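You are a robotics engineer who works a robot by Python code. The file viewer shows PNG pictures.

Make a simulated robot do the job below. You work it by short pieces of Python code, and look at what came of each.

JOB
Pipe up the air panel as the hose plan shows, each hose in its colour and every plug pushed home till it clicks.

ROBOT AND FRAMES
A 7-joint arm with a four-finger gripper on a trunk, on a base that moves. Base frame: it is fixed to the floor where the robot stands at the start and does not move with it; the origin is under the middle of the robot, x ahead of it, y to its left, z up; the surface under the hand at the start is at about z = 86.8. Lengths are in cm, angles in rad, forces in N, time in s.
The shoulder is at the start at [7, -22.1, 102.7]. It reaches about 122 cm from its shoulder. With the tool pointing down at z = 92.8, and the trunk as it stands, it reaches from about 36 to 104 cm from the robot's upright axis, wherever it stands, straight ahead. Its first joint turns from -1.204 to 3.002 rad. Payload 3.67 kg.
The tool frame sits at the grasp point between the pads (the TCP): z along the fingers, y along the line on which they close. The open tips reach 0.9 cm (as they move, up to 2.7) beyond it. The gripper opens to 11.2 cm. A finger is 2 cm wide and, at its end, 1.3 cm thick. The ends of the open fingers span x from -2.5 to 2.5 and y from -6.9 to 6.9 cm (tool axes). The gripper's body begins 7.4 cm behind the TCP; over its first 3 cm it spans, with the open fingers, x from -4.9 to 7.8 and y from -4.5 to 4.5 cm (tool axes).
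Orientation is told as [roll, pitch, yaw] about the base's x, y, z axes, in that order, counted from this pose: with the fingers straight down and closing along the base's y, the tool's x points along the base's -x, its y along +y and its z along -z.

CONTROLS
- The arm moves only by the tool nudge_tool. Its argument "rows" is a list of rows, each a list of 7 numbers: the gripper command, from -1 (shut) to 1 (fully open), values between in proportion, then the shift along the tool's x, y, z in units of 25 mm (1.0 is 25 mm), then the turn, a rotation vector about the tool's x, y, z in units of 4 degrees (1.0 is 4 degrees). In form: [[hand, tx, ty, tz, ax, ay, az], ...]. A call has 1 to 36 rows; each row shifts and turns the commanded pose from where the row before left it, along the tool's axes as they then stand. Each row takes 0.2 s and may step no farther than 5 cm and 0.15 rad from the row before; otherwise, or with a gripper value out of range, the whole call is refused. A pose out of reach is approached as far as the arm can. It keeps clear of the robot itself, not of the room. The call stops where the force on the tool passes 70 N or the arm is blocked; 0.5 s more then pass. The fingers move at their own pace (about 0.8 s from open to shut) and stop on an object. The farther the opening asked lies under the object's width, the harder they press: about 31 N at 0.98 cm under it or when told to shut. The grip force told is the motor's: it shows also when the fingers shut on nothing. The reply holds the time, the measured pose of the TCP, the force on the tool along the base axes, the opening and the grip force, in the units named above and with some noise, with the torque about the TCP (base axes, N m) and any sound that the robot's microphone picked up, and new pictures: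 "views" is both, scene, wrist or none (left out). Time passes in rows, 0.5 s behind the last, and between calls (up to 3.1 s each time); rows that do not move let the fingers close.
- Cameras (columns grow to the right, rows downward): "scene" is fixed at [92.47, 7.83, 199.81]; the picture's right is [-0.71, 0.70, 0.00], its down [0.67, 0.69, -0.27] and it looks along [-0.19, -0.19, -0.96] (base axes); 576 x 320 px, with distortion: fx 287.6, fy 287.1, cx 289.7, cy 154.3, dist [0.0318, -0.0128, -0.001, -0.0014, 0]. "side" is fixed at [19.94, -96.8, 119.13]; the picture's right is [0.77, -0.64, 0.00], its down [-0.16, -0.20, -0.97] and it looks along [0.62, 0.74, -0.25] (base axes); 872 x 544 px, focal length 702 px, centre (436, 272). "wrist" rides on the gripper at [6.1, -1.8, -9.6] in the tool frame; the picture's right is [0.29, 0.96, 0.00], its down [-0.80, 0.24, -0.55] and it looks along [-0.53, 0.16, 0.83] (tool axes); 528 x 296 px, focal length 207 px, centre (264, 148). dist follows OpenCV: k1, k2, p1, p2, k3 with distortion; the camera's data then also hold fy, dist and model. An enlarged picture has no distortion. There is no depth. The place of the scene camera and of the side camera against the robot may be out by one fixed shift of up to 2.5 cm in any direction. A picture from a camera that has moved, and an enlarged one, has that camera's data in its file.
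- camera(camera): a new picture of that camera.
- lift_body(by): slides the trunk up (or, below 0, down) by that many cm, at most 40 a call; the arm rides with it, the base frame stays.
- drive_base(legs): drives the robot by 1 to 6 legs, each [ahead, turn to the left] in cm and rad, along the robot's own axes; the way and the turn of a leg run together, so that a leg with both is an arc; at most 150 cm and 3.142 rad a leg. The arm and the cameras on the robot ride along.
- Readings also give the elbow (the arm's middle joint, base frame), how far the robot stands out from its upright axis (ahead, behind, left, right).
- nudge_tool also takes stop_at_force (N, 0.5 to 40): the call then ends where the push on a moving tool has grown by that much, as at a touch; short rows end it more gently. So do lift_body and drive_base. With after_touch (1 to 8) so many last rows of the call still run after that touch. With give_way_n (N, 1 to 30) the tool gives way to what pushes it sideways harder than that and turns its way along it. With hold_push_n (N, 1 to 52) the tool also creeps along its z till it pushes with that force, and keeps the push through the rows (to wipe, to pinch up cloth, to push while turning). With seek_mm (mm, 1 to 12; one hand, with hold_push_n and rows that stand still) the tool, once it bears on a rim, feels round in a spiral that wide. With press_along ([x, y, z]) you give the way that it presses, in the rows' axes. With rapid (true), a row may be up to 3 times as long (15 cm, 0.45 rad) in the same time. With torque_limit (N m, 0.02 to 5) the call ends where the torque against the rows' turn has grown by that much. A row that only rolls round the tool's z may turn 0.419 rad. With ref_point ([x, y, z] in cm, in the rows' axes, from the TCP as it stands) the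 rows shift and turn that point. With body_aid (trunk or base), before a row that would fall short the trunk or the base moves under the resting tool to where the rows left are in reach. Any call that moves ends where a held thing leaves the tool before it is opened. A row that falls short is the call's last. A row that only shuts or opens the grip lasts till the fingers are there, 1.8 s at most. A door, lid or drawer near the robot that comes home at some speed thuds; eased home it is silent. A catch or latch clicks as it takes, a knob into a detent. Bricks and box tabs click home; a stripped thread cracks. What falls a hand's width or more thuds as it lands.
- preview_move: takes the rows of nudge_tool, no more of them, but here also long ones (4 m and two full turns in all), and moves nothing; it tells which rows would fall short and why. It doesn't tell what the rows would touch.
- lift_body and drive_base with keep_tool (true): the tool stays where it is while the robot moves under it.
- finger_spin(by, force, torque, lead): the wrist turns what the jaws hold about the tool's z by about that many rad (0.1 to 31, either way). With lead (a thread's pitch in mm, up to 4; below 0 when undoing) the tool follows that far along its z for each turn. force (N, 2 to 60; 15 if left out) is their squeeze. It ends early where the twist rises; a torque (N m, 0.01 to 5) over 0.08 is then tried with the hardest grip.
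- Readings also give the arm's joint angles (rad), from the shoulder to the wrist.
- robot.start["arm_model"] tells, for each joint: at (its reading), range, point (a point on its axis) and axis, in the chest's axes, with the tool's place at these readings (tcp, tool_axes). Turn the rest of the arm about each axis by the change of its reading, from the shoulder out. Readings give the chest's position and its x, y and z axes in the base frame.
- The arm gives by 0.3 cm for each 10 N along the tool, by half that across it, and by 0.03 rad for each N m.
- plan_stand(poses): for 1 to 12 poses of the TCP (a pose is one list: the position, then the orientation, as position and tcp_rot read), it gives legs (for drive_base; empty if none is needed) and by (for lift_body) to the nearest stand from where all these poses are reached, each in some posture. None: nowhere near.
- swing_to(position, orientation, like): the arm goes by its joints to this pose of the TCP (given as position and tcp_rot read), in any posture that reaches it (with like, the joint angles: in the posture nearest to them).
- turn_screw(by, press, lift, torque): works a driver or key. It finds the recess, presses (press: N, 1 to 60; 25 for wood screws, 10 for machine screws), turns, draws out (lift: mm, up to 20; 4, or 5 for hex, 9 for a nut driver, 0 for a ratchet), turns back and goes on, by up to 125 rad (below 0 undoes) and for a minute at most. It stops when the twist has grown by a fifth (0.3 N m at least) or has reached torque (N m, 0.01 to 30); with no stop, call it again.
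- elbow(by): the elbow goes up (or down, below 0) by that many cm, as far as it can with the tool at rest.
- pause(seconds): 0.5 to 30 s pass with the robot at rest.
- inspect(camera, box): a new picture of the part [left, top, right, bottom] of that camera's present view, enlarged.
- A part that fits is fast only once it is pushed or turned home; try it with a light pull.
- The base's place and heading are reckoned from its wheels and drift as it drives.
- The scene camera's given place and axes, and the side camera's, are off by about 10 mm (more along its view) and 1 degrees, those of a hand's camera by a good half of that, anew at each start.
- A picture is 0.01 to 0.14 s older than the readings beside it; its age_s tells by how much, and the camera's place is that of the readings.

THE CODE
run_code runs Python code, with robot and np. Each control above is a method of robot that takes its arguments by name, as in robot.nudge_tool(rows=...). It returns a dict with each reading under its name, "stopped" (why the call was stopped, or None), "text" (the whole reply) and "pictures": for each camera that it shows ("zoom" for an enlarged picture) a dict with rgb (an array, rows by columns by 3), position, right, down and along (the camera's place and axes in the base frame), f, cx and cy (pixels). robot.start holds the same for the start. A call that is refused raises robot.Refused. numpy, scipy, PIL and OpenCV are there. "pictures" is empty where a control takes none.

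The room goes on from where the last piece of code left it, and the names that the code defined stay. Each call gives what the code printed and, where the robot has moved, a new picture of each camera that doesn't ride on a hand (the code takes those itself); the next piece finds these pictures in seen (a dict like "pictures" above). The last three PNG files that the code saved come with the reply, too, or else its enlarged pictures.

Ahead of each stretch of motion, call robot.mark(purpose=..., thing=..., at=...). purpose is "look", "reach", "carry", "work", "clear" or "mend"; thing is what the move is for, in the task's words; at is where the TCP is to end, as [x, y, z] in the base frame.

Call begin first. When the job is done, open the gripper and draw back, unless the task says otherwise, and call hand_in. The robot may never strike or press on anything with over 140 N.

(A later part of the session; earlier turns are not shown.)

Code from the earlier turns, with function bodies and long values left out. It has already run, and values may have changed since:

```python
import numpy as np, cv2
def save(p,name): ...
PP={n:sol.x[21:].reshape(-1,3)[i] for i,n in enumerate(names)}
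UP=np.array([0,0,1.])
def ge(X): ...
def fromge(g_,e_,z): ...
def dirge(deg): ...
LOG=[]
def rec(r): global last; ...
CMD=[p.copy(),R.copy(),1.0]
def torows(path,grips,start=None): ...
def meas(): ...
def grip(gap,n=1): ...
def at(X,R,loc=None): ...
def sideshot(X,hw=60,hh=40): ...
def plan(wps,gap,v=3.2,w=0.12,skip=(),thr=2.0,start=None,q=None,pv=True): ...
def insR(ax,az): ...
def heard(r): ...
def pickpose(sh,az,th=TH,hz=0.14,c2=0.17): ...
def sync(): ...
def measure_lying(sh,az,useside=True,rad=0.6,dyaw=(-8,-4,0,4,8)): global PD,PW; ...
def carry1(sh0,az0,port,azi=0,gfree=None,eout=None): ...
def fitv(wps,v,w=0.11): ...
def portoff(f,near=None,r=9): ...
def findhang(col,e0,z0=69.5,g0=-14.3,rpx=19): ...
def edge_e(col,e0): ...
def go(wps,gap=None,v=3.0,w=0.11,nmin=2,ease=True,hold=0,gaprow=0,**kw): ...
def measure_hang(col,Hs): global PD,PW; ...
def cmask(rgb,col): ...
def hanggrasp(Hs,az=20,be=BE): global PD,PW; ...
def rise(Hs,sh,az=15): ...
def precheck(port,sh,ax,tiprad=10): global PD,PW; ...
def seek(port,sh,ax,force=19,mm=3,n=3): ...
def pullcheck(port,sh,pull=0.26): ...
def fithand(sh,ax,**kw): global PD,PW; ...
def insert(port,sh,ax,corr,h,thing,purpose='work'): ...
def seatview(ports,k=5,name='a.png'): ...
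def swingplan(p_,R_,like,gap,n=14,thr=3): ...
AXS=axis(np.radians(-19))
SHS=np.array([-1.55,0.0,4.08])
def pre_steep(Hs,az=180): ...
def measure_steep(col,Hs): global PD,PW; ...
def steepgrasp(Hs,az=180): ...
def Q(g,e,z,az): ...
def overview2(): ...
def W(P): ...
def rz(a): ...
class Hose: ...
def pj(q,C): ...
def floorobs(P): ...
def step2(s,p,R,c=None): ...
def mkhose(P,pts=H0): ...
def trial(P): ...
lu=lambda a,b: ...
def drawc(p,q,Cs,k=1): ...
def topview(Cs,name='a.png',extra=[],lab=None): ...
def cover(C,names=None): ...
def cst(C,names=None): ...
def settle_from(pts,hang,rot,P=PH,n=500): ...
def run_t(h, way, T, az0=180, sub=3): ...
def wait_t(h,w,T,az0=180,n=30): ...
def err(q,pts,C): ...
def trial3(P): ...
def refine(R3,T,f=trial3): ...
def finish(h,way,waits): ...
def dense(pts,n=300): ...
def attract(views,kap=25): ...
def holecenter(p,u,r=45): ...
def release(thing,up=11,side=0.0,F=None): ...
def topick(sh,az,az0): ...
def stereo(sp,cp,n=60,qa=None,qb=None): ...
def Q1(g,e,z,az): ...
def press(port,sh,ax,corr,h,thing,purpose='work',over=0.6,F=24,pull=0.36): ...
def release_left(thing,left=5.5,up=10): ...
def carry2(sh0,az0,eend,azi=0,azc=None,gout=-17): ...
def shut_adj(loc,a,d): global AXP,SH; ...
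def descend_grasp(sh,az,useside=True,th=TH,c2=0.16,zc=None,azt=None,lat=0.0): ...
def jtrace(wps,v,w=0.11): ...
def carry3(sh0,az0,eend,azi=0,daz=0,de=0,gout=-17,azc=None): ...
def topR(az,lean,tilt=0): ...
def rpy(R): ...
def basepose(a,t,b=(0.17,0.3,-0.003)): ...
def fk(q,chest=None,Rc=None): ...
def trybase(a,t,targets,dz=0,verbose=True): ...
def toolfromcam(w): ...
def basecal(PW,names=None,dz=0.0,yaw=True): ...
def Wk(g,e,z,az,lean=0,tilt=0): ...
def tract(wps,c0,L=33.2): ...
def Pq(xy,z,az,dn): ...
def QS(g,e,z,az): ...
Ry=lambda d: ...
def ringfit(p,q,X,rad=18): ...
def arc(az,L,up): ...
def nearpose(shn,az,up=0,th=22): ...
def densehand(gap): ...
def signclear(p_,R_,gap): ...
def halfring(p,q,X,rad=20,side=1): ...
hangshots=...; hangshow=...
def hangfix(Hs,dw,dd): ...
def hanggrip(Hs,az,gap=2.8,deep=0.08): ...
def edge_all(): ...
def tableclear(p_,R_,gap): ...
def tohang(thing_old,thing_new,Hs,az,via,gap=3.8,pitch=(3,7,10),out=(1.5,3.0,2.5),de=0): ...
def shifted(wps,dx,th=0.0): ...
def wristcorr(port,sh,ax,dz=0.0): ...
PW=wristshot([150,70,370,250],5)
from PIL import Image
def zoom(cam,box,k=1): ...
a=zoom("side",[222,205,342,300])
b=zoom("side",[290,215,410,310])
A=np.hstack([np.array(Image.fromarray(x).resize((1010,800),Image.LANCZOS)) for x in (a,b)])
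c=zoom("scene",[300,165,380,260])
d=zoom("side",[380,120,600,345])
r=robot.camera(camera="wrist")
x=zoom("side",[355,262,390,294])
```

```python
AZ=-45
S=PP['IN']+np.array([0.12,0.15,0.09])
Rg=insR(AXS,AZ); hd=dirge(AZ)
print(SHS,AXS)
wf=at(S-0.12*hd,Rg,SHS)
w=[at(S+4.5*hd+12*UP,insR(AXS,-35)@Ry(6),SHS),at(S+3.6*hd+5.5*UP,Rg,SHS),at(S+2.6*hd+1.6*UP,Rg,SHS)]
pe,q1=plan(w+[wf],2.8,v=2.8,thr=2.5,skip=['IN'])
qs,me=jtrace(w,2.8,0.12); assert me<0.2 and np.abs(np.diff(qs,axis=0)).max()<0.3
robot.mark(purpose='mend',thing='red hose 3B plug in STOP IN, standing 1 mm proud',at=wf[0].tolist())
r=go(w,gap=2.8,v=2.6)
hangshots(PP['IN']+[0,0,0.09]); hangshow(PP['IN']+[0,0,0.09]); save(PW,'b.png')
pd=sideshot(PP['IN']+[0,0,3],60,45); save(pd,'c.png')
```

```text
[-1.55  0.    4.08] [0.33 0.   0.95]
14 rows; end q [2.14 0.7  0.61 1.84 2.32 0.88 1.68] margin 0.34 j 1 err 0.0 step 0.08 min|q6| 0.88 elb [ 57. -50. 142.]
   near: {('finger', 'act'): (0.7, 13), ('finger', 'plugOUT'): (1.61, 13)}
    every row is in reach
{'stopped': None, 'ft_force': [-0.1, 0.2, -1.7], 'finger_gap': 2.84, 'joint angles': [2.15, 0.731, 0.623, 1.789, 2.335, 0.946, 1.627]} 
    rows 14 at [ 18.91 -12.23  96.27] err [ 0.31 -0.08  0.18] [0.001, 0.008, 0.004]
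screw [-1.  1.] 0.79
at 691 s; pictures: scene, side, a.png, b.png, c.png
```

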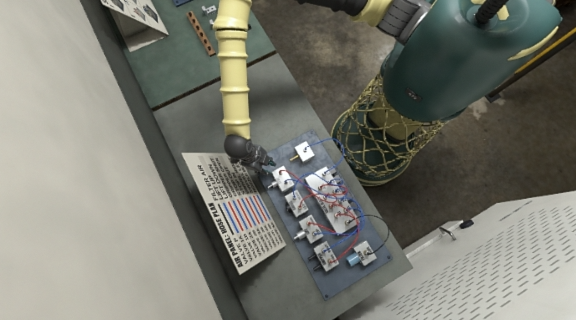

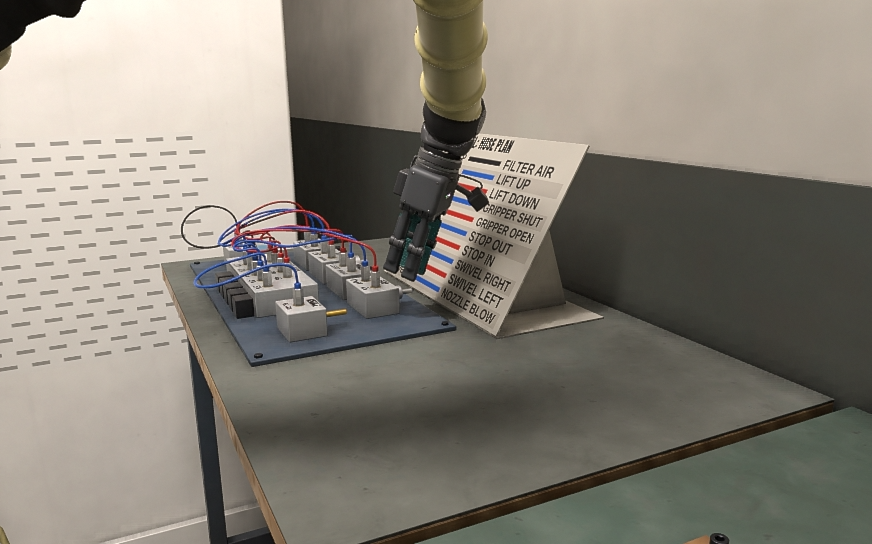

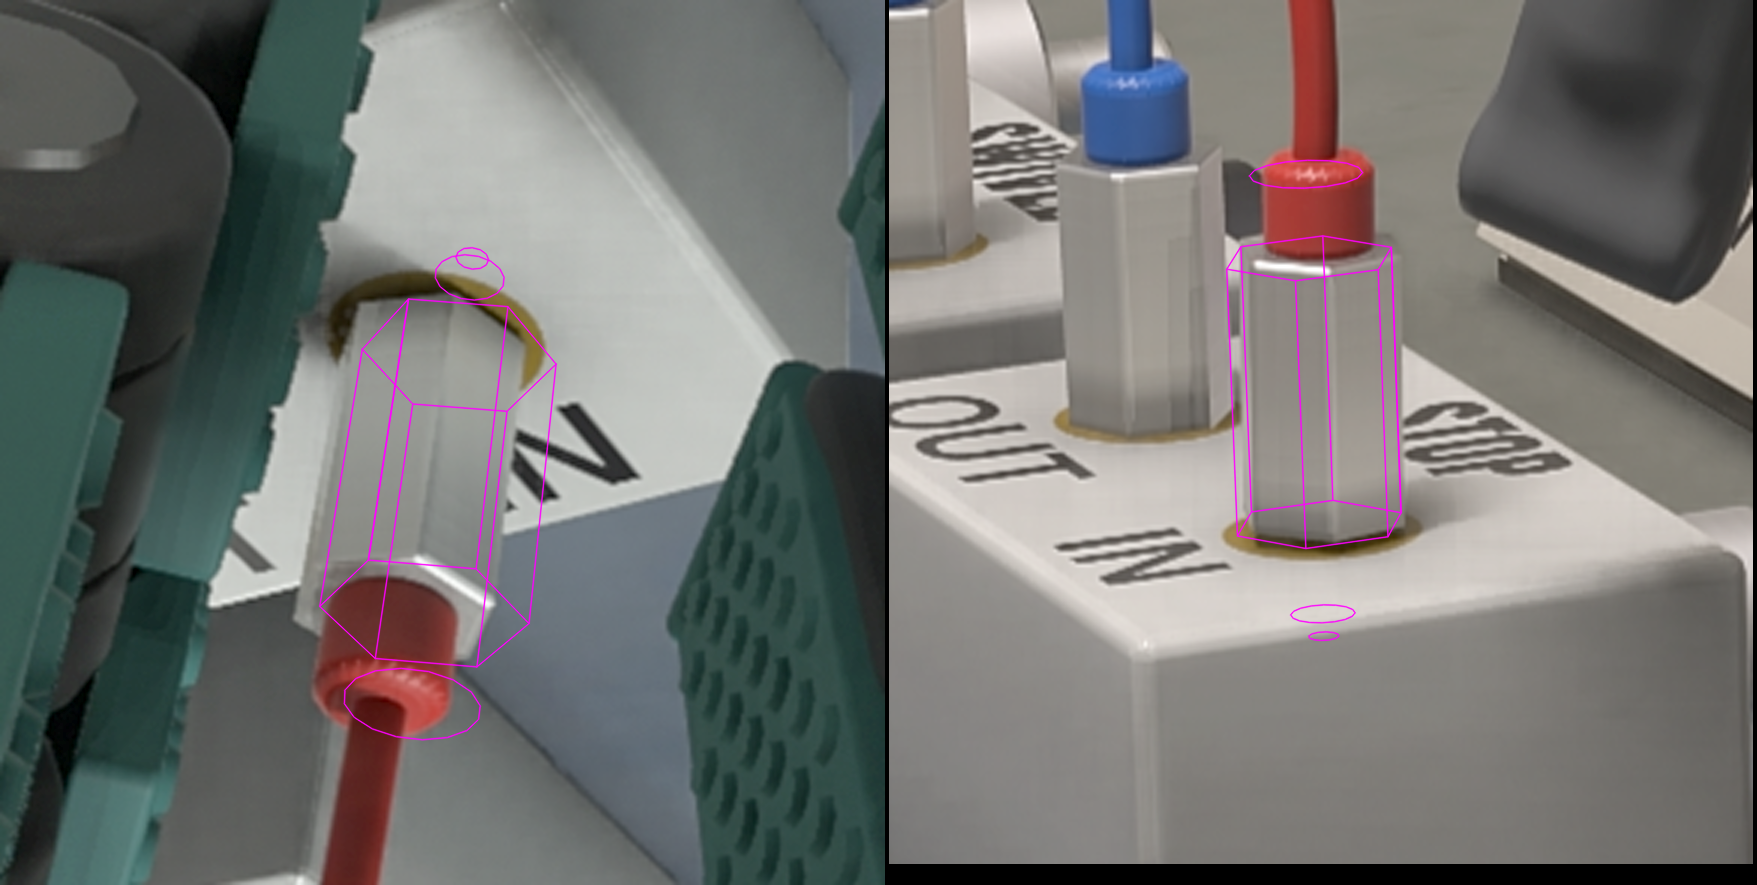

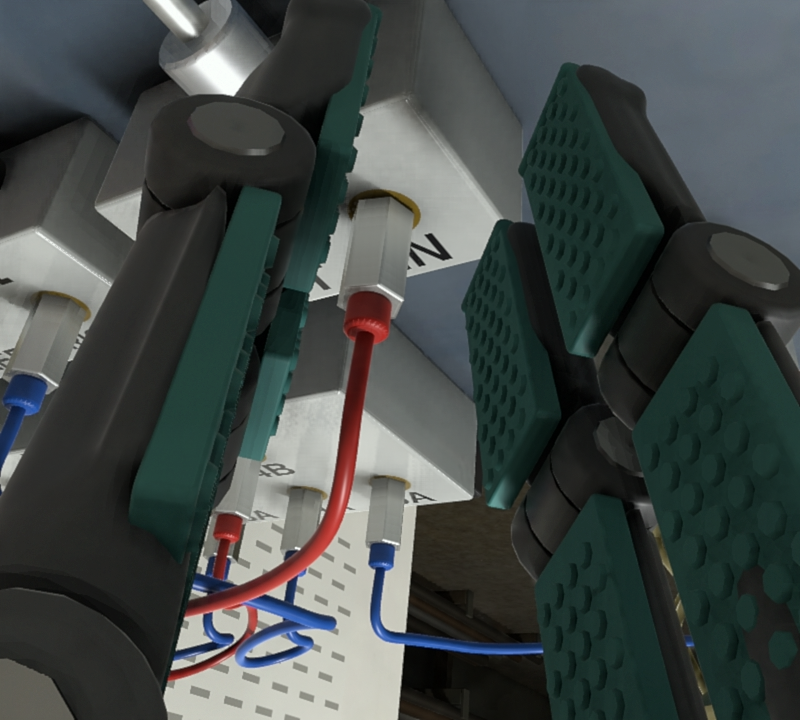

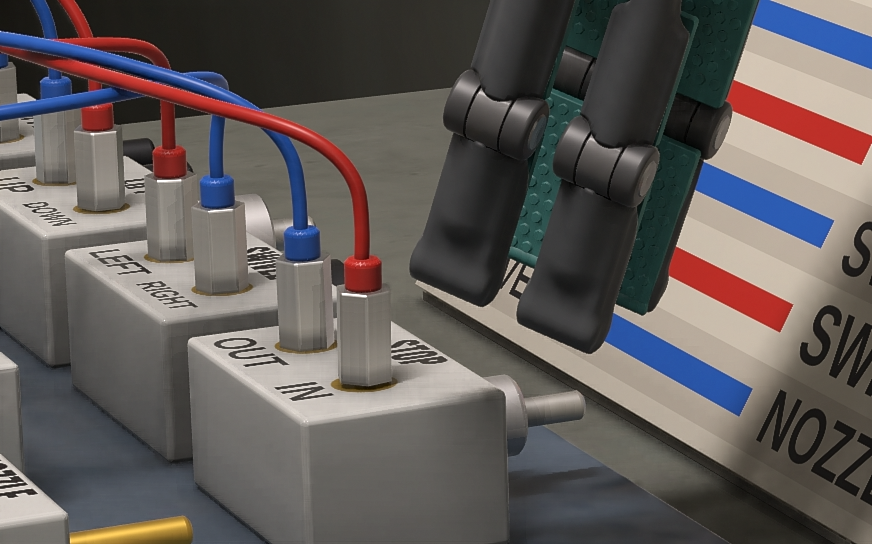

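```python
Hs=hangfix(PP['IN']+[0,0,0.09],(-31,-6),(11,-11))
print('offset',Hs-PP['IN'])
Hs[2]=PP['IN'][2]+0.09
r=hanggrip(Hs,-45,gap=2.6,deep=0.15)
print(r['finger_gap'],heard(r))
seatview(['IN','OUT'],k=5,name='a.png')
```

```text
shoulder [14.86 -8.44 91.16] [0.01 0.01]
offset [0.2  0.11 0.12]
{'stopped': None, 'ft_force': [0.4, -0.1, -0.9], 'finger_gap': 2.61, 'joint angles': [2.142, 0.698, 0.613, 1.834, 2.313, 0.878, 1.686]} 
    rows 5 at [ 16.81 -10.36  94.51] err [ 0.06 -0.07  0.02] [-0.006, 0.002, -0.003]
{'stopped': None, 'time_s': 693.3, 'ft_force': [-0.2, -2.1, 0.6], 'wrist_torque': [-0.12, -0.05, 0.04], 'finger_gap': 1.34, 'gripper_force': 31.6, 'joint angles': [2.142, 0.7, 0.613, 1.836, 2.311, 0.873, 1.686], 'elbow': [56.88, -49.75, 142.46]}
    mean force: [0.49, -0.95, 0.03] | joints allow a turn about the tool's z of: [1.745, -4.887]
1.34
at 693 s; pictures: scene, side, a.png
```

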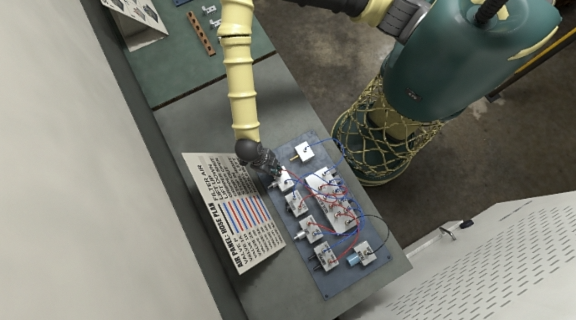

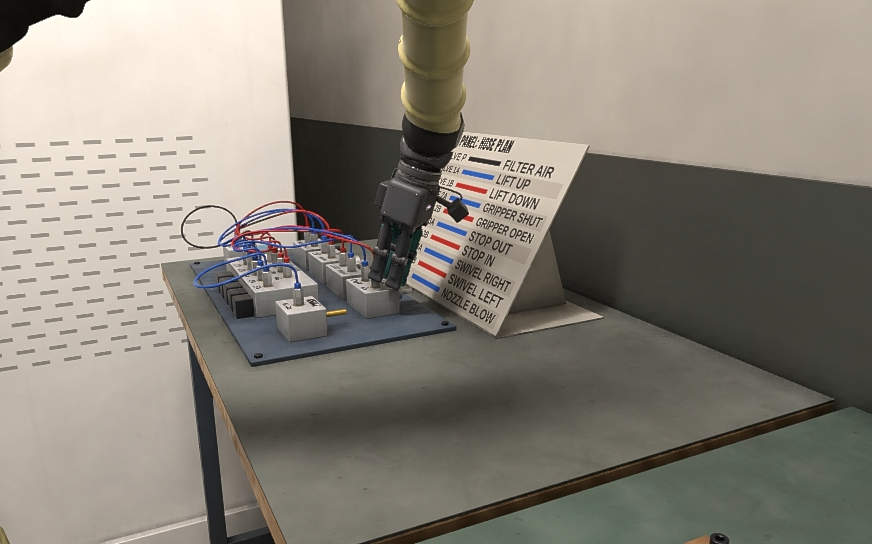

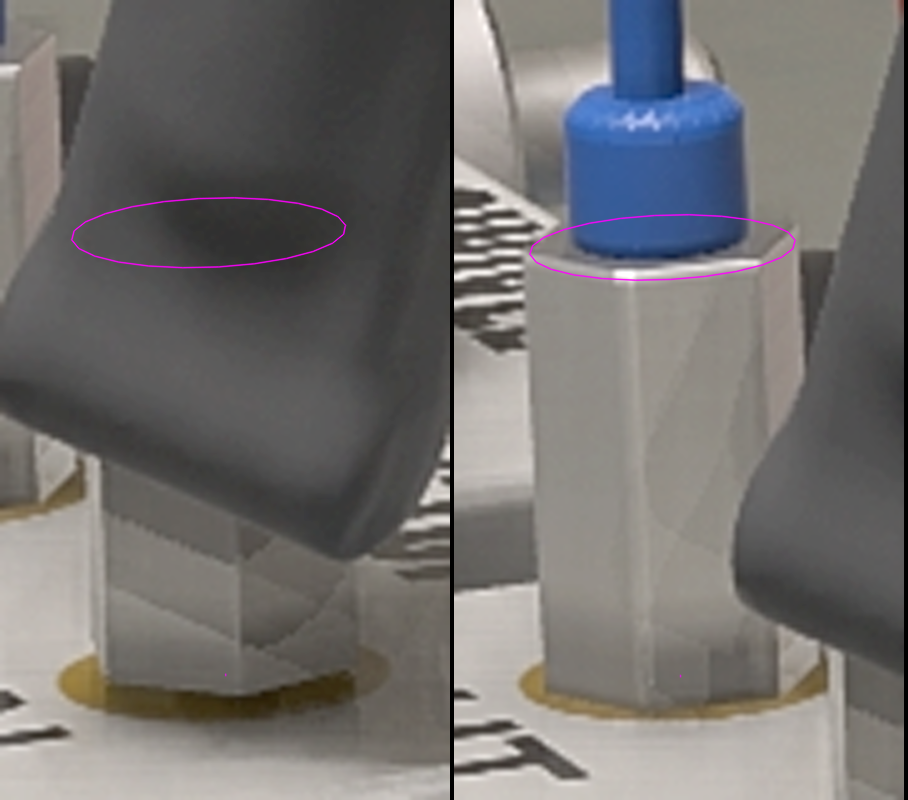

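```python
R=CMD[1].copy(); p0=CMD[0].copy(); t0,_=meas()
robot.mark(purpose='work',thing='red hose 3B plug in STOP IN',at=(p0-[0,0,0.1]).tolist())
path=[(p0-[0,0,z],R) for z in (0.2,0.4,0.58,0.72,0.72,0.72)]
rows=torows(path,[CMD[2]]*len(path))
r=rec(robot.nudge_tool(rows=rows,stop_at_force=22)); CMD[0]=path[-1][0].copy()
t1,_=meas(); print({k:r.get(k) for k in('stopped','ft_force','mean force','finger_gap')},heard(r),'sank',(t0-t1).round(2))
seatview(['IN','OUT'],k=5,name='a.png')
```

```text
{'stopped': None, 'ft_force': [0.3, -2.4, 11.8], 'mean force': [-0.13, -2.86, 12.37], 'finger_gap': 1.34}  sank [ 0.11 -0.06  0.35]
at 695 s; pictures: scene, side, a.png
```

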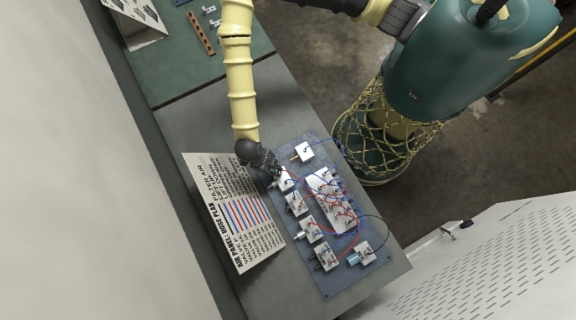

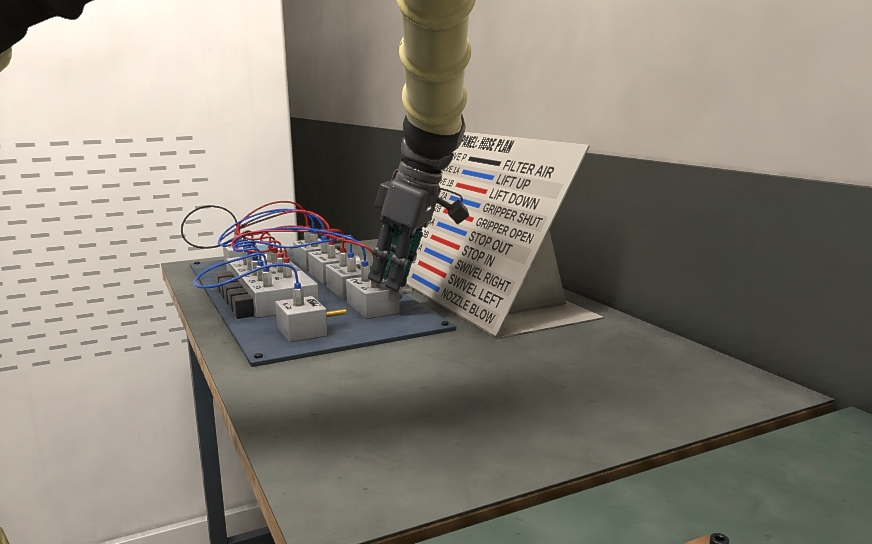

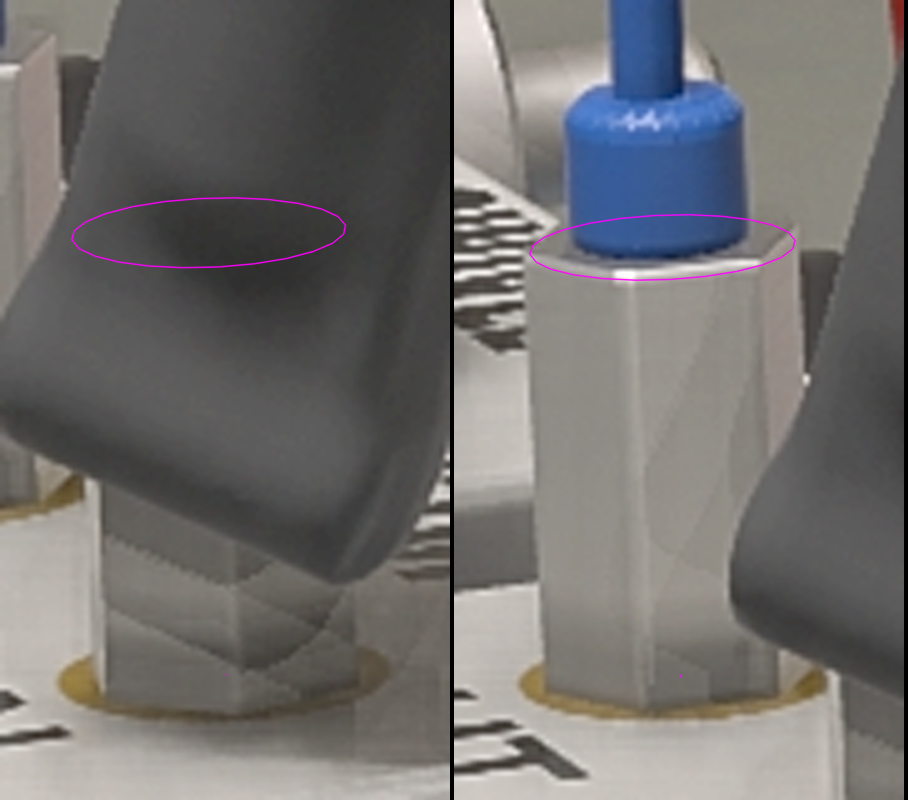

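```python
r=go([(CMD[0]+[0,0,0.41+0.30],CMD[1])],v=0.5,ease=False,nmin=1,hold=3)
t2,_=meas(); print('pull',r.get('mean force'),'rose',(t2-t1).round(2),heard(r))
seatview(['IN','OUT'],k=5,name='a.png')
```

```text
{'stopped': None, 'ft_force': [0.5, -0.4, -2.3], 'finger_gap': 1.34, 'joint angles': [2.142, 0.7, 0.611, 1.84, 2.307, 0.867, 1.689]} 
    rows 5 at [ 16.74 -10.26  94.38] err [-0.02  0.07 -0.13] [-0.001, -0.003, -0.002]
pull [1.42, -0.29, -0.2] rose [0.09 0.01 0.21]
at 696 s; pictures: scene, side, a.png
```

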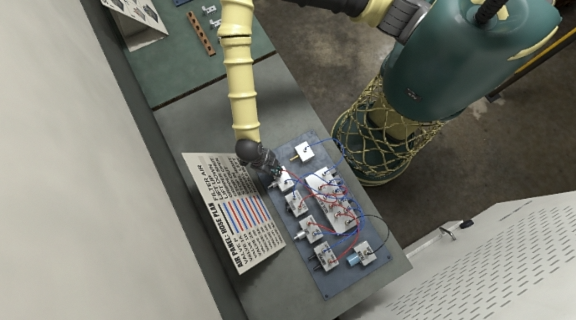

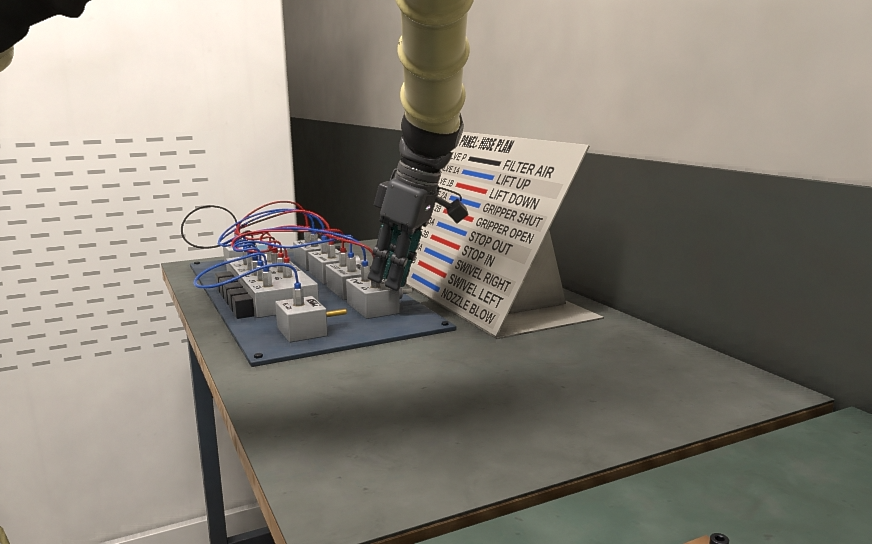

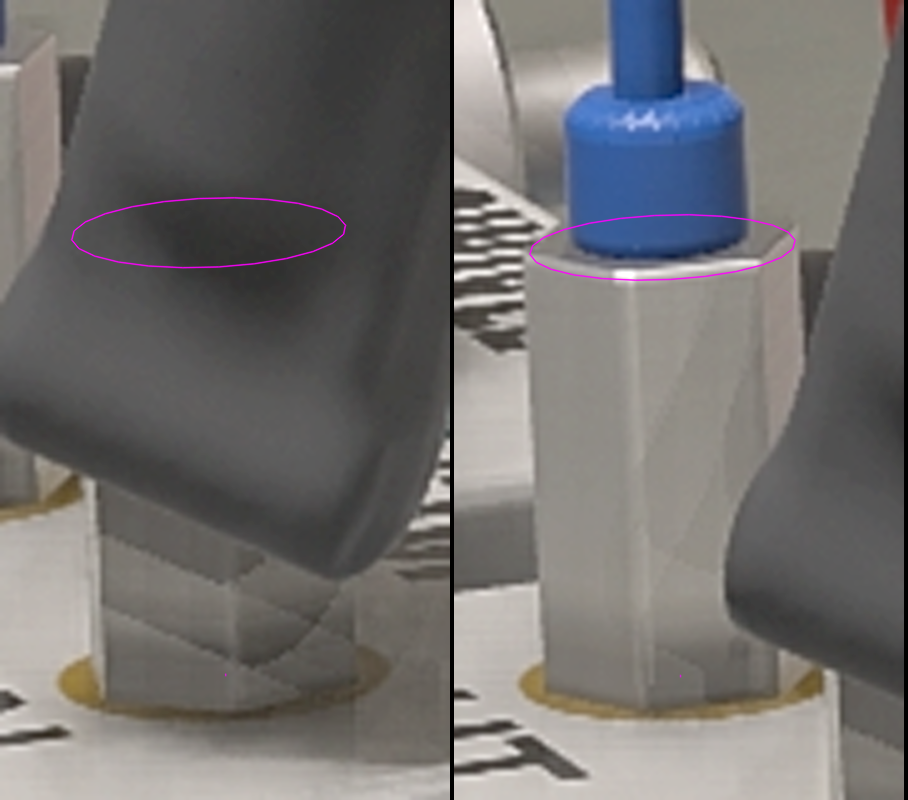

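```python
r=go([(CMD[0]+[0,0,0.2],CMD[1])],v=0.5,ease=False,nmin=1,hold=4)
t3,_=meas(); print('pull',r.get('mean force'),'rose',(t3-t2).round(2),heard(r))
seatview(['IN','OUT'],k=5,name='a.png')
```

```text
{'stopped': None, 'ft_force': [0.0, -0.5, -6.1], 'finger_gap': 1.34, 'joint angles': [2.145, 0.696, 0.611, 1.841, 2.306, 0.869, 1.693]} 
    rows 5 at [ 16.73 -10.11  94.61] err [ 0.01  0.23 -0.11] [-0.005, -0.004, 0.0]
pull [0.92, -0.76, -5.27] rose [0.03 0.16 0.22]
at 697 s; pictures: scene, side, a.png
```

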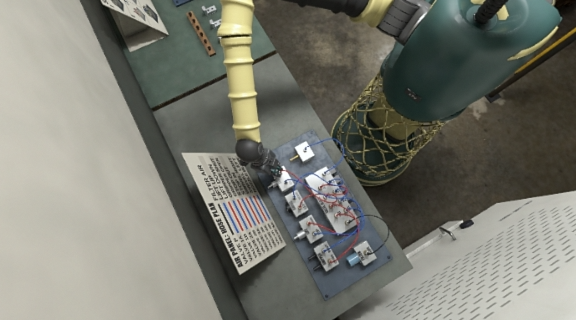

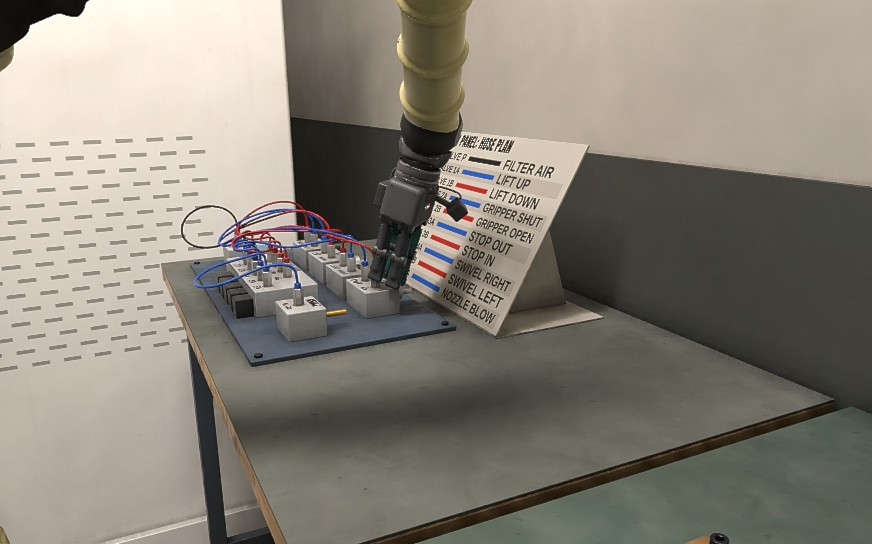

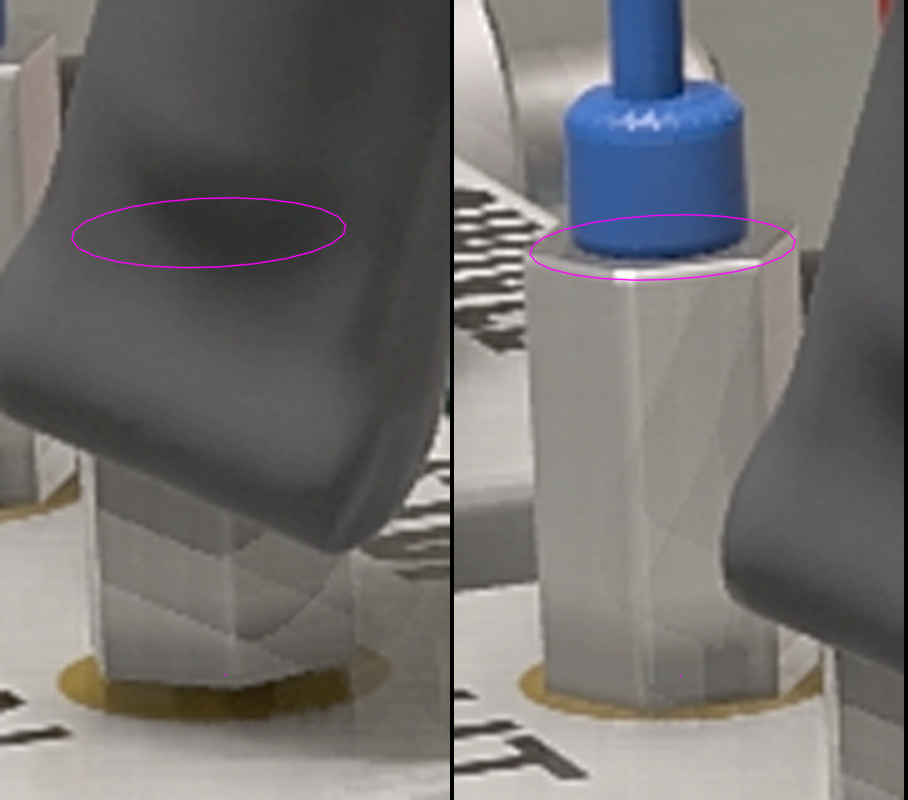

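```python
for i,l in enumerate(LOG):
    hs=[x for x in l['text'].split('\n') if x.startswith('heard')]
    if hs:
        n=LOG[i+1] if i+1<len(LOG) else None
        p=np.array(l['position']); 
        print(l['time_s'],hs[0],'ge',ge(p).round(1),'F',l['ft_force'],l['stopped'],'| next',n.get('mean force'),'dz',round(n['position'][2]-p[2],2))
```

```text
26.6 heard: snap ge [ 2.8  0.1 94.5] F [0.8, -1.2, 9.4] None | next [-0.77, 0.58, 0.68] dz 0.01
49.0 heard: snap ge [  1.4 -12.   95.3] F [-0.3, -1.1, 17.0] None | next [-1.08, -2.62, -1.7] dz 0.01
74.3 heard: snap ge [ 2.7  4.1 94.4] F [-1.2, 0.6, 14.1] None | next [-0.64, 1.51, -9.74] dz 0.08
96.7 heard: snap ge [14.3  2.5 95.2] F [-0.9, -3.2, 4.3] stopped in row 3: it sank and bears again, or is held from two sides; the commanded pose is now the measured one | next [-2.22, -0.67, -7.48] dz 0.0
100.7 heard: pop ge [  5.9   8.9 105.3] F [-0.3, 0.0, 0.3] None | next None dz -5.18
126.1 heard: snap ge [17.4  3.5 94.3] F [-1.0, -1.7, 0.7] stopped in row 3: it sank and bears again, or is held from two sides; the commanded pose is now the measured one | next [-0.89, 0.08, -4.31] dz 0.0
167.5 heard: snap ge [ 6.9  3.  94.4] F [0.9, -0.9, 13.1] None | next [-0.52, 1.18, -1.4] dz 0.02
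232.1 heard: snap ge [14.1  9.4 94.4] F [1.7, 2.1, 14.5] None | next [2.09, 1.48, -2.87] dz 0.03
266.6 heard: snap ge [ 2.6  8.4 94.4] F [-1.2, 0.0, 14.5] None | next [-1.42, 0.86, -3.8] dz 0.03
301.6 heard: snap ge [ 7.1  7.7 94.3] F [-0.7, 0.9, 13.0] None | next [-1.1, 1.53, -3.32] dz 0.04
336.8 heard: snap ge [ 2.6 12.3 94.4] F [-0.8, -0.1, 13.0] None | next [2.16, 1.39, -4.36] dz 0.07
397.1 heard: snap ge [ 4.8 20.4 94.6] F [-0.8, 1.2, 11.2] None | next [-1.54, 0.63, -3.34] dz 0.03
417.3 heard: snap ge [ 1.2 35.5 94.2] F [-0.7, 1.3, 14.0] None | next [-2.79, 0.38, -4.7] dz 0.04
453.2 heard: snap ge [ 2.8 16.1 94.4] F [-0.4, 0.0, 11.4] None | next [-1.27, 1.08, -3.78] dz 0.03
484.8 heard: snap ge [ 7.  11.5 94.5] F [0.5, -2.2, 14.0] None | next [-1.12, 0.71, -5.81] dz 0.04
530.5 heard: snap ge [ 7.  15.4 94.3] F [-1.6, 1.7, 11.2] None | next [-1.22, 1.1, -3.8] dz 0.03
553.6 heard: snap ge [17.  14.9 94.3] F [-0.1, -0.3, 14.2] None | next [-1.09, 0.45, -3.53] dz 0.01
576.0 heard: snap ge [16.8 19.3 94.3] F [1.5, 1.3, 10.9] None | next [-1.3, 0.25, -5.29] dz 0.02
600.8 heard: snap ge [16.5 31.2 94.3] F [0.9, 0.0, 11.5] None | next [0.21, -1.94, -3.37] dz 0.03
623.8 heard: snap ge [17.3 25.7 94.3] F [1.3, 2.9, 12.1] None | next [1.27, 3.31, -4.82] dz 0.04
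651.3 heard: snap ge [ 16.6 -10.2  94.2] F [1.0, -0.4, 9.4] None | next [-0.63, 2.27, -5.66] dz 0.01
680.7 heard: snap ge [17.6 -4.3 94.5] F [-1.2, -2.2, 15.2] None | next [-2.63, 0.49, -5.35] dz 0.04
at 697 s; pictures: none, as the robot has not moved
```

```python
for l in LOG:
    if l['time_s']>690 or 648<l['time_s']<655 or 72<l['time_s']<80 or 95<l['time_s']<102 or 679<l['time_s']<684:
        print(l['time_s'],l['position'],l['tcp_rot'],l['ft_force'],l.get('mean force'),l['wrist_torque'],l['finger_gap'],[x for x in l['text'].split('\n') if x.startswith('heard')])
```

```text
73.1 [70.75, 2.59, 95.16] [0.005, -0.322, 2.895] [-0.9, 0.3, 6.5] None [0.07, 0.19, 0.02] 1.54 []
74.3 [70.71, 2.57, 94.41] [0.006, -0.328, 2.895] [-1.2, 0.6, 14.1] None [0.12, 0.36, 0.05] 1.54 ['heard: snap']
75.4 [70.7, 2.47, 94.49] [0.005, -0.31, 2.895] [-1.1, 1.1, -11.4] [-0.64, 1.51, -9.74] [0.02, -0.27, 0.0] 1.54 []
77.5 [70.65, 2.5, 94.44] [-0.001, -0.316, 2.897] [-0.1, 0.1, -0.3] [-0.07, 0.17, -0.11] [0.01, -0.01, -0.03] 2.48 []
96.7 [81.56, -1.76, 95.24] [0.008, 0.786, 2.726] [-0.9, -3.2, 4.3] [0.72, -1.35, 7.63] [-0.04, 0.04, 0.02] 1.36 ['heard: snap']
97.3 [81.59, -1.76, 95.24] [0.012, 0.782, 2.73] [-4.0, -1.3, -7.0] [-2.22, -0.67, -7.48] [-0.02, 0.24, 0.02] 1.36 []
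98.3 [81.75, -1.8, 95.08] [0.012, 0.78, 2.731] [0.3, 0.4, -0.5] [-0.46, 0.6, 0.04] [0.01, -0.03, 0.0] 2.62 []
100.7 [74.99, 6.46, 105.26] [-0.005, 0.795, 2.89] [-0.3, 0.0, 0.3] None [0.04, -0.01, 0.01] 2.62 ['heard: pop']
648.7 [80.52, -14.35, 96.32] [0.002, -0.354, 2.109] [0.1, 0.4, -1.0] None [-0.01, 0.01, 0.0] 1.49 []
651.3 [80.73, -14.65, 94.24] [-0.003, -0.362, 2.109] [1.0, -0.4, 9.4] None [0.2, 0.1, -0.01] 1.33 ['heard: snap']
652.1 [80.73, -14.62, 94.25] [0.002, -0.353, 2.108] [0.0, 3.0, -6.6] [-0.63, 2.27, -5.66] [-0.06, -0.08, -0.03] 1.33 []
653.8 [80.69, -14.62, 94.29] [-0.001, -0.353, 2.11] [0.2, -1.2, 0.6] [0.52, -0.72, 0.12] [0.01, -0.01, 0.03] 2.2 []
680.7 [83.13, -9.2, 94.47] [0.001, -0.338, 2.808] [-1.2, -2.2, 15.2] None [0.08, 0.39, 0.07] 1.32 ['heard: snap']
681.6 [83.09, -9.21, 94.51] [0.003, -0.325, 2.805] [-2.6, -0.1, -5.8] [-2.63, 0.49, -5.35] [-0.07, -0.05, 0.0] 1.32 []
683.0 [82.95, -9.09, 94.48] [0.0, -0.319, 2.805] [0.4, 0.4, 0.1] [0.29, -0.48, -1.04] [0.0, -0.01, -0.01] 2.21 []
690.7 [82.43, -17.25, 96.24] [0.007, -0.335, 2.114] [-0.1, 0.2, -1.7] None [0.0, -0.02, 0.02] 2.84 []
691.9 [80.6, -14.82, 94.45] [0.003, -0.328, 2.106] [0.4, -0.1, -0.9] None [-0.03, -0.02, -0.01] 2.61 []
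693.3 [80.63, -14.84, 94.41] [-0.002, -0.328, 2.109] [-0.2, -2.1, 0.6] [0.49, -0.95, 0.03] [-0.12, -0.05, 0.04] 1.34 []
694.7 [80.79, -14.76, 94.3] [-0.003, -0.337, 2.109] [0.3, -2.4, 11.8] [-0.13, -2.86, 12.37] [0.19, 0.16, 0.07] 1.34 []
696.3 [80.76, -14.73, 94.34] [-0.003, -0.326, 2.109] [0.5, -0.4, -2.3] [1.42, -0.29, -0.2] [-0.16, -0.16, -0.04] 1.34 []
697.4 [80.76, -14.69, 94.39] [-0.001, -0.321, 2.108] [0.0, -0.5, -6.1] [0.92, -0.76, -5.27] [-0.26, -0.17, -0.01] 1.34 []
at 697 s; pictures: none, as the robot has not moved
```

```python
R=CMD[1].copy(); p0=CMD[0].copy()
robot.mark(purpose='mend',thing='red hose 3B plug in STOP IN, creeps out under a light pull',at=(p0+[0,0,1.4]).tolist())
path=[(p0+[0,0,z],R) for z in np.linspace(0,1.4,8)[1:]]
rows=torows(path,[CMD[2]]*len(path))
r=rec(robot.nudge_tool(rows=rows,stop_at_force=6)); CMD[0]=path[-1][0].copy()
print(r['text'])
if r['stopped']: sync()
x=robot.inspect(camera="side",box=[355,255,395,294]); print(x['text']); Image.fromarray(x['pictures']['zoom']['rgb']).resize((1308,816),Image.LANCZOS).save('a.png')
```

```text
time_s: 699.8
position: [80.78, -14.75, 96.01]
tcp_rot: [-0.002, -0.33, 2.109]
ft_force: [0.9, 0.2, -0.8]
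wrist_torque: [0.0, 0.03, 0.0]
finger_gap: 1.34
gripper_force: 30.0
joint angles: [2.162, 0.707, 0.62, 1.84, 2.321, 0.895, 1.686]
elbow: [56.17, -50.14, 143.14]
joints allow a turn about the tool's z of: [1.745, -4.887]
trunk travel left (down, up): [-67.3, 16.7]
robot x, y, heading: [9.39, 0.21, 0.085]
stands out: [80.1, 28.0, 30.0, 64.3]
chest position: [9.26, 0.27, 122.71]
chest axes: [[0.9964, 0.0845, -0.0003], [-0.0845, 0.9964, 0.0005], [0.0004, -0.0005, 1.0]]
heard: pop
13.95 times; it has an f, cx and cy of its own
at 700 s; pictures: scene, side, a.png
```

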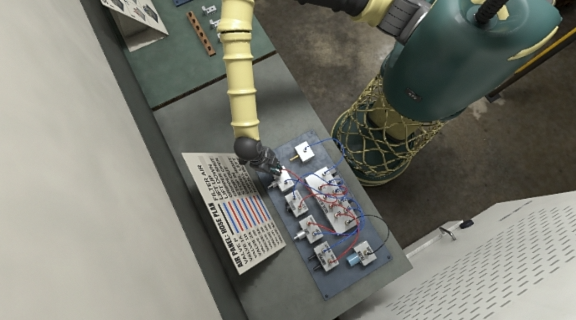

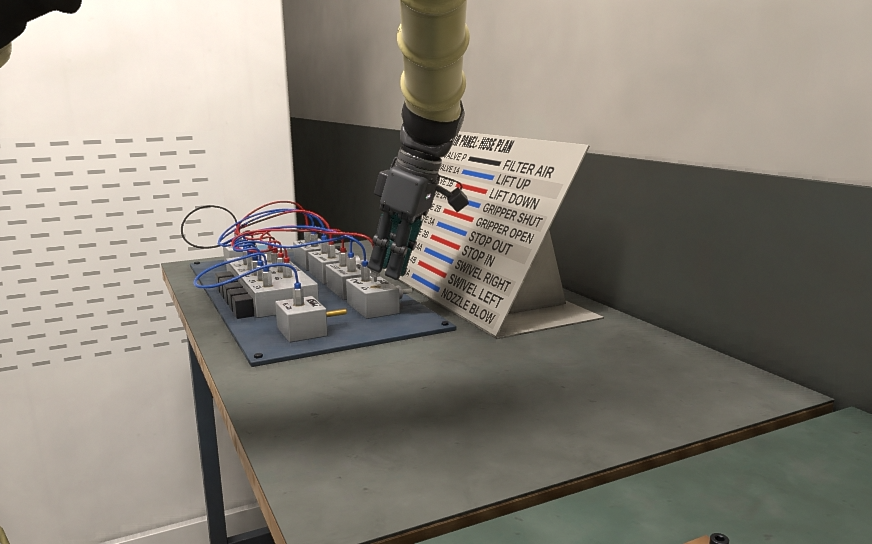

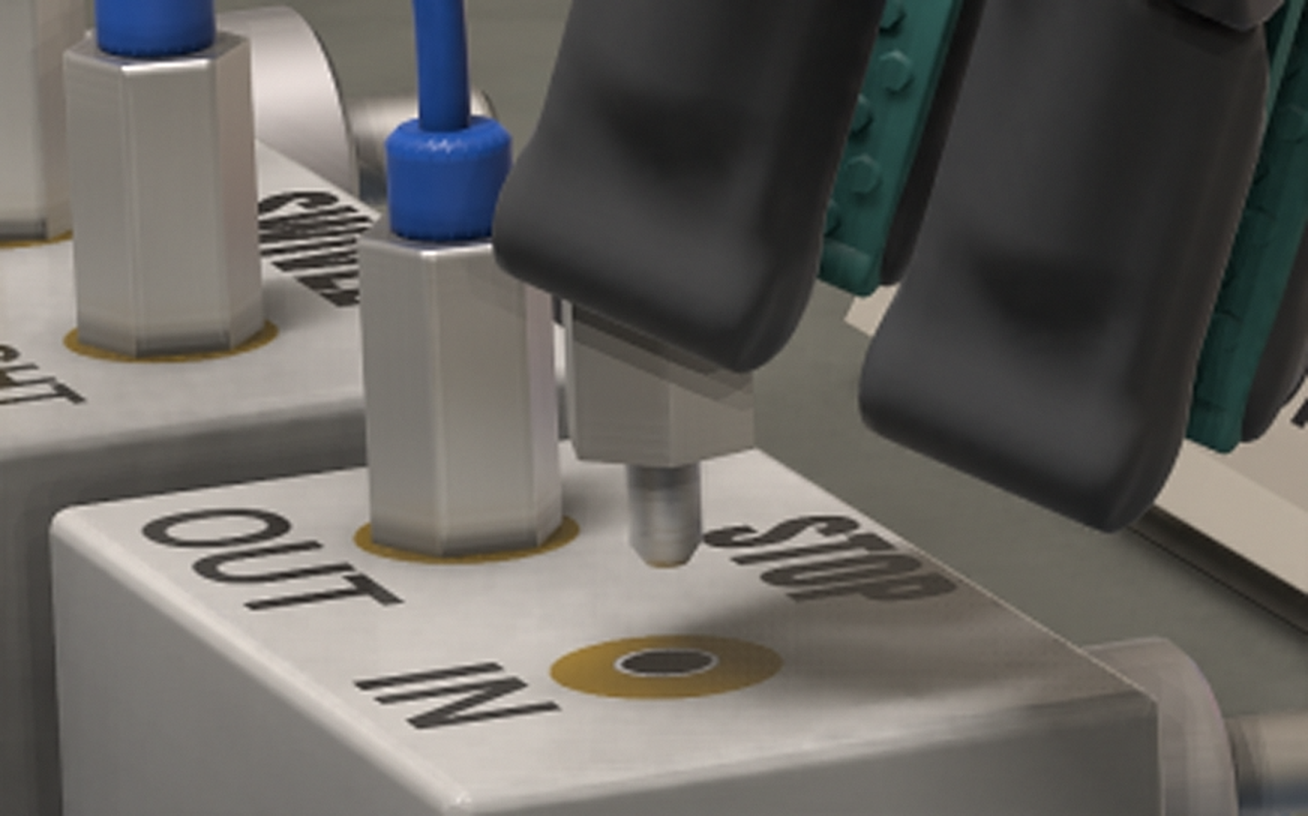

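```python
R=CMD[1].copy(); p0=CMD[0].copy(); h_=1.69
robot.mark(purpose='work',thing='red hose 3B plug in STOP IN',at=(p0-[0,0,h_]).tolist())
zs=[0.3,0.65]+list(np.linspace(0.65,h_+0.62,8)[1:])+[h_+0.62]
path=[(p0-[0,0,z],R) for z in zs]
r=rec(robot.nudge_tool(rows=torows(path,[CMD[2]]*len(path)),stop_at_force=24)); CMD[0]=path[-1][0].copy()
print({k:r.get(k) for k in('stopped','position','ft_force','wrist_torque','finger_gap')},heard(r))
if r['stopped']: sync()
assert 'snap' in heard(r) and 'pop' not in heard(r)
f=r['ft_force'][2]; z1=r['position'][2]
r=go([(CMD[0]+[0,0,max(f,0)/30+0.32],CMD[1])],v=0.5,ease=False,nmin=1,hold=3)
print('pull',r.get('mean force'),r['ft_force'],r['wrist_torque'],'dz',round(r['position'][2]-z1,2),heard(r))
seatview(['IN','OUT'],k=5,name='a.png')
```

```text
{'stopped': None, 'position': [80.83, -14.77, 94.36], 'ft_force': [-2.0, -0.6, 12.6], 'wrist_torque': [0.25, 0.26, 0.05], 'finger_gap': 1.34} heard: snap
{'stopped': None, 'ft_force': [-1.6, 2.1, -5.4], 'finger_gap': 1.34, 'joint angles': [2.138, 0.702, 0.614, 1.836, 2.311, 0.873, 1.684]} 
    rows 5 at [ 16.72 -10.35  94.33] err [-0.06 -0.01 -0.22] [0.001, 0.001, -0.001]
pull [-0.9, 2.13, -4.51] [-1.6, 2.1, -5.4] [-0.04, -0.06, -0.01] dz 0.03
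at 703 s; pictures: scene, side, a.png
```

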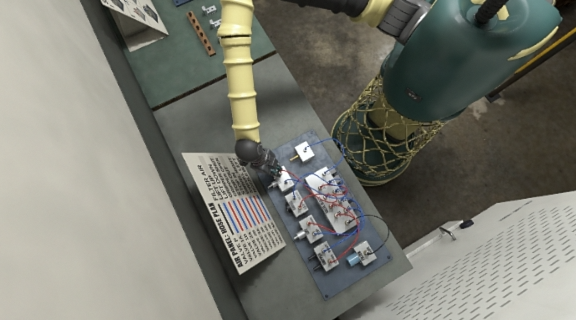

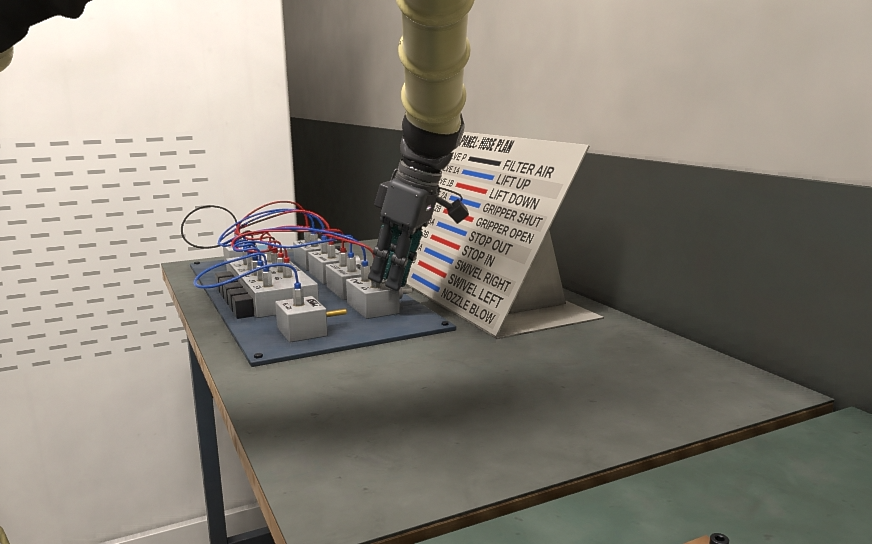

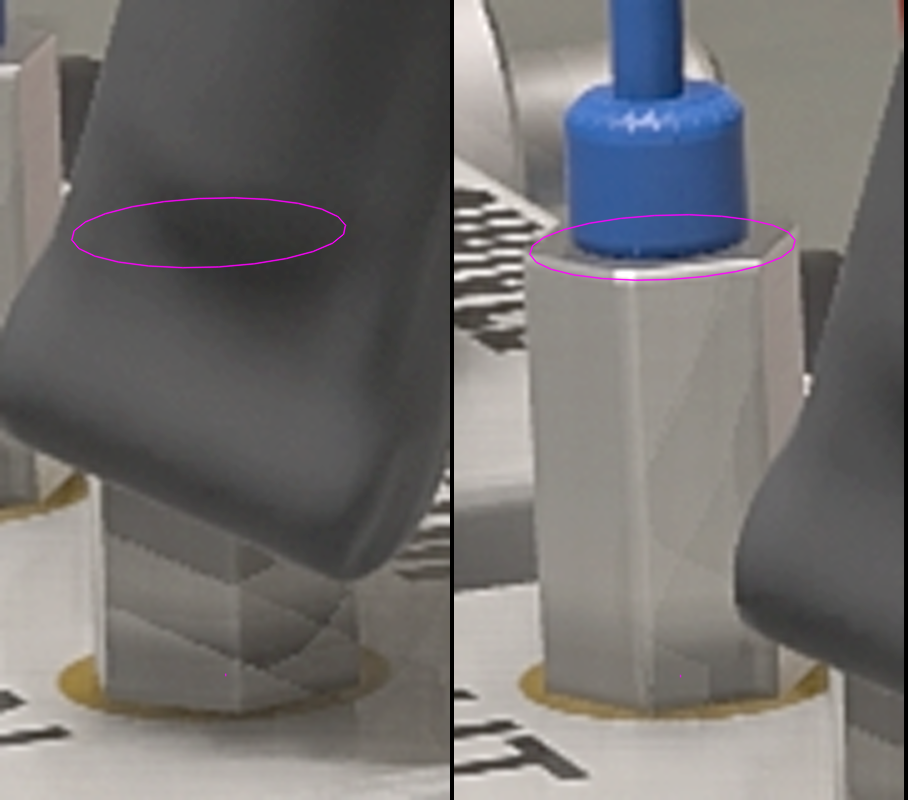

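```python
t,Rm=meas(); h=Rm[:,0].copy(); h[2]=0; h/=np.linalg.norm(h); Rc=CMD[1].copy()
w0=[(t+z_*UP+o_*h,Rc@Ry(p_)) for z_,o_,p_ in zip((2.2,7,12.5),(1.5,3.0,2.5),(3,7,10))]
w1=[(fromge(14,-16,113),Rc@Ry(13)),(fromge(7,-21,118),Rc@Ry(16))]
qs,me=jtrace(w0+w1,3.0,0.12); print(me,np.abs(np.diff(qs,axis=0)).max())
assert me<0.2 and np.abs(np.diff(qs,axis=0)).max()<0.3
robot.mark(purpose='clear',thing='red hose 3B plug in STOP IN',at=w1[-1][0].tolist())
r=grip(2.2); print(heard(r)); sync()
r=go(w0,v=2.1,ease=False); print(heard(r))
assert not r['stopped'] and 'pop' not in heard(r) and np.linalg.norm(r['ft_force'])<2.5
r=go(w1,gap=11.2,v=3.0); print(heard(r))
overview2()
seatview(['IN','OUT','RIGHT','LEFT'],k=5,name='c.png')
```

```text
0.0002007170953674198 0.06693590087013224
{'stopped': None, 'time_s': 705.1, 'ft_force': [-0.2, 0.2, 0.4], 'wrist_torque': [0.01, -0.02, 0.0], 'finger_gap': 2.21, 'gripper_force': 0.1, 'joint angles': [2.14, 0.702, 0.614, 1.836, 2.309, 0.871, 1.686], 'elbow': [57.21, -49.61, 142.41]}
    mean force: [0.35, -0.3, -0.84] | joints allow a turn about the tool's z of: [1.745, -4.887]

{'stopped': None, 'ft_force': [1.0, 0.5, 0.2], 'finger_gap': 2.21, 'joint angles': [2.365, 0.67, 0.581, 1.85, 2.279, 1.033, 1.758]} 
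    rows 7 at [ 18.55 -12.26 107.  ] err [ 0.03 -0.14  0.17] [0.001, 0.006, 0.002]

{'stopped': None, 'ft_force': [-0.2, -0.9, 0.5], 'finger_gap': 11.19, 'joint angles': [2.773, 0.819, 0.466, 2.145, 2.225, 1.185, 1.874]} 
    rows 9 at [  6.97 -21.17 118.29] err [-0.07 -0.15  0.29] [0.004, 0.003, -0.001]
at 709 s; pictures: scene, side, a.png, b.png, c.png
```

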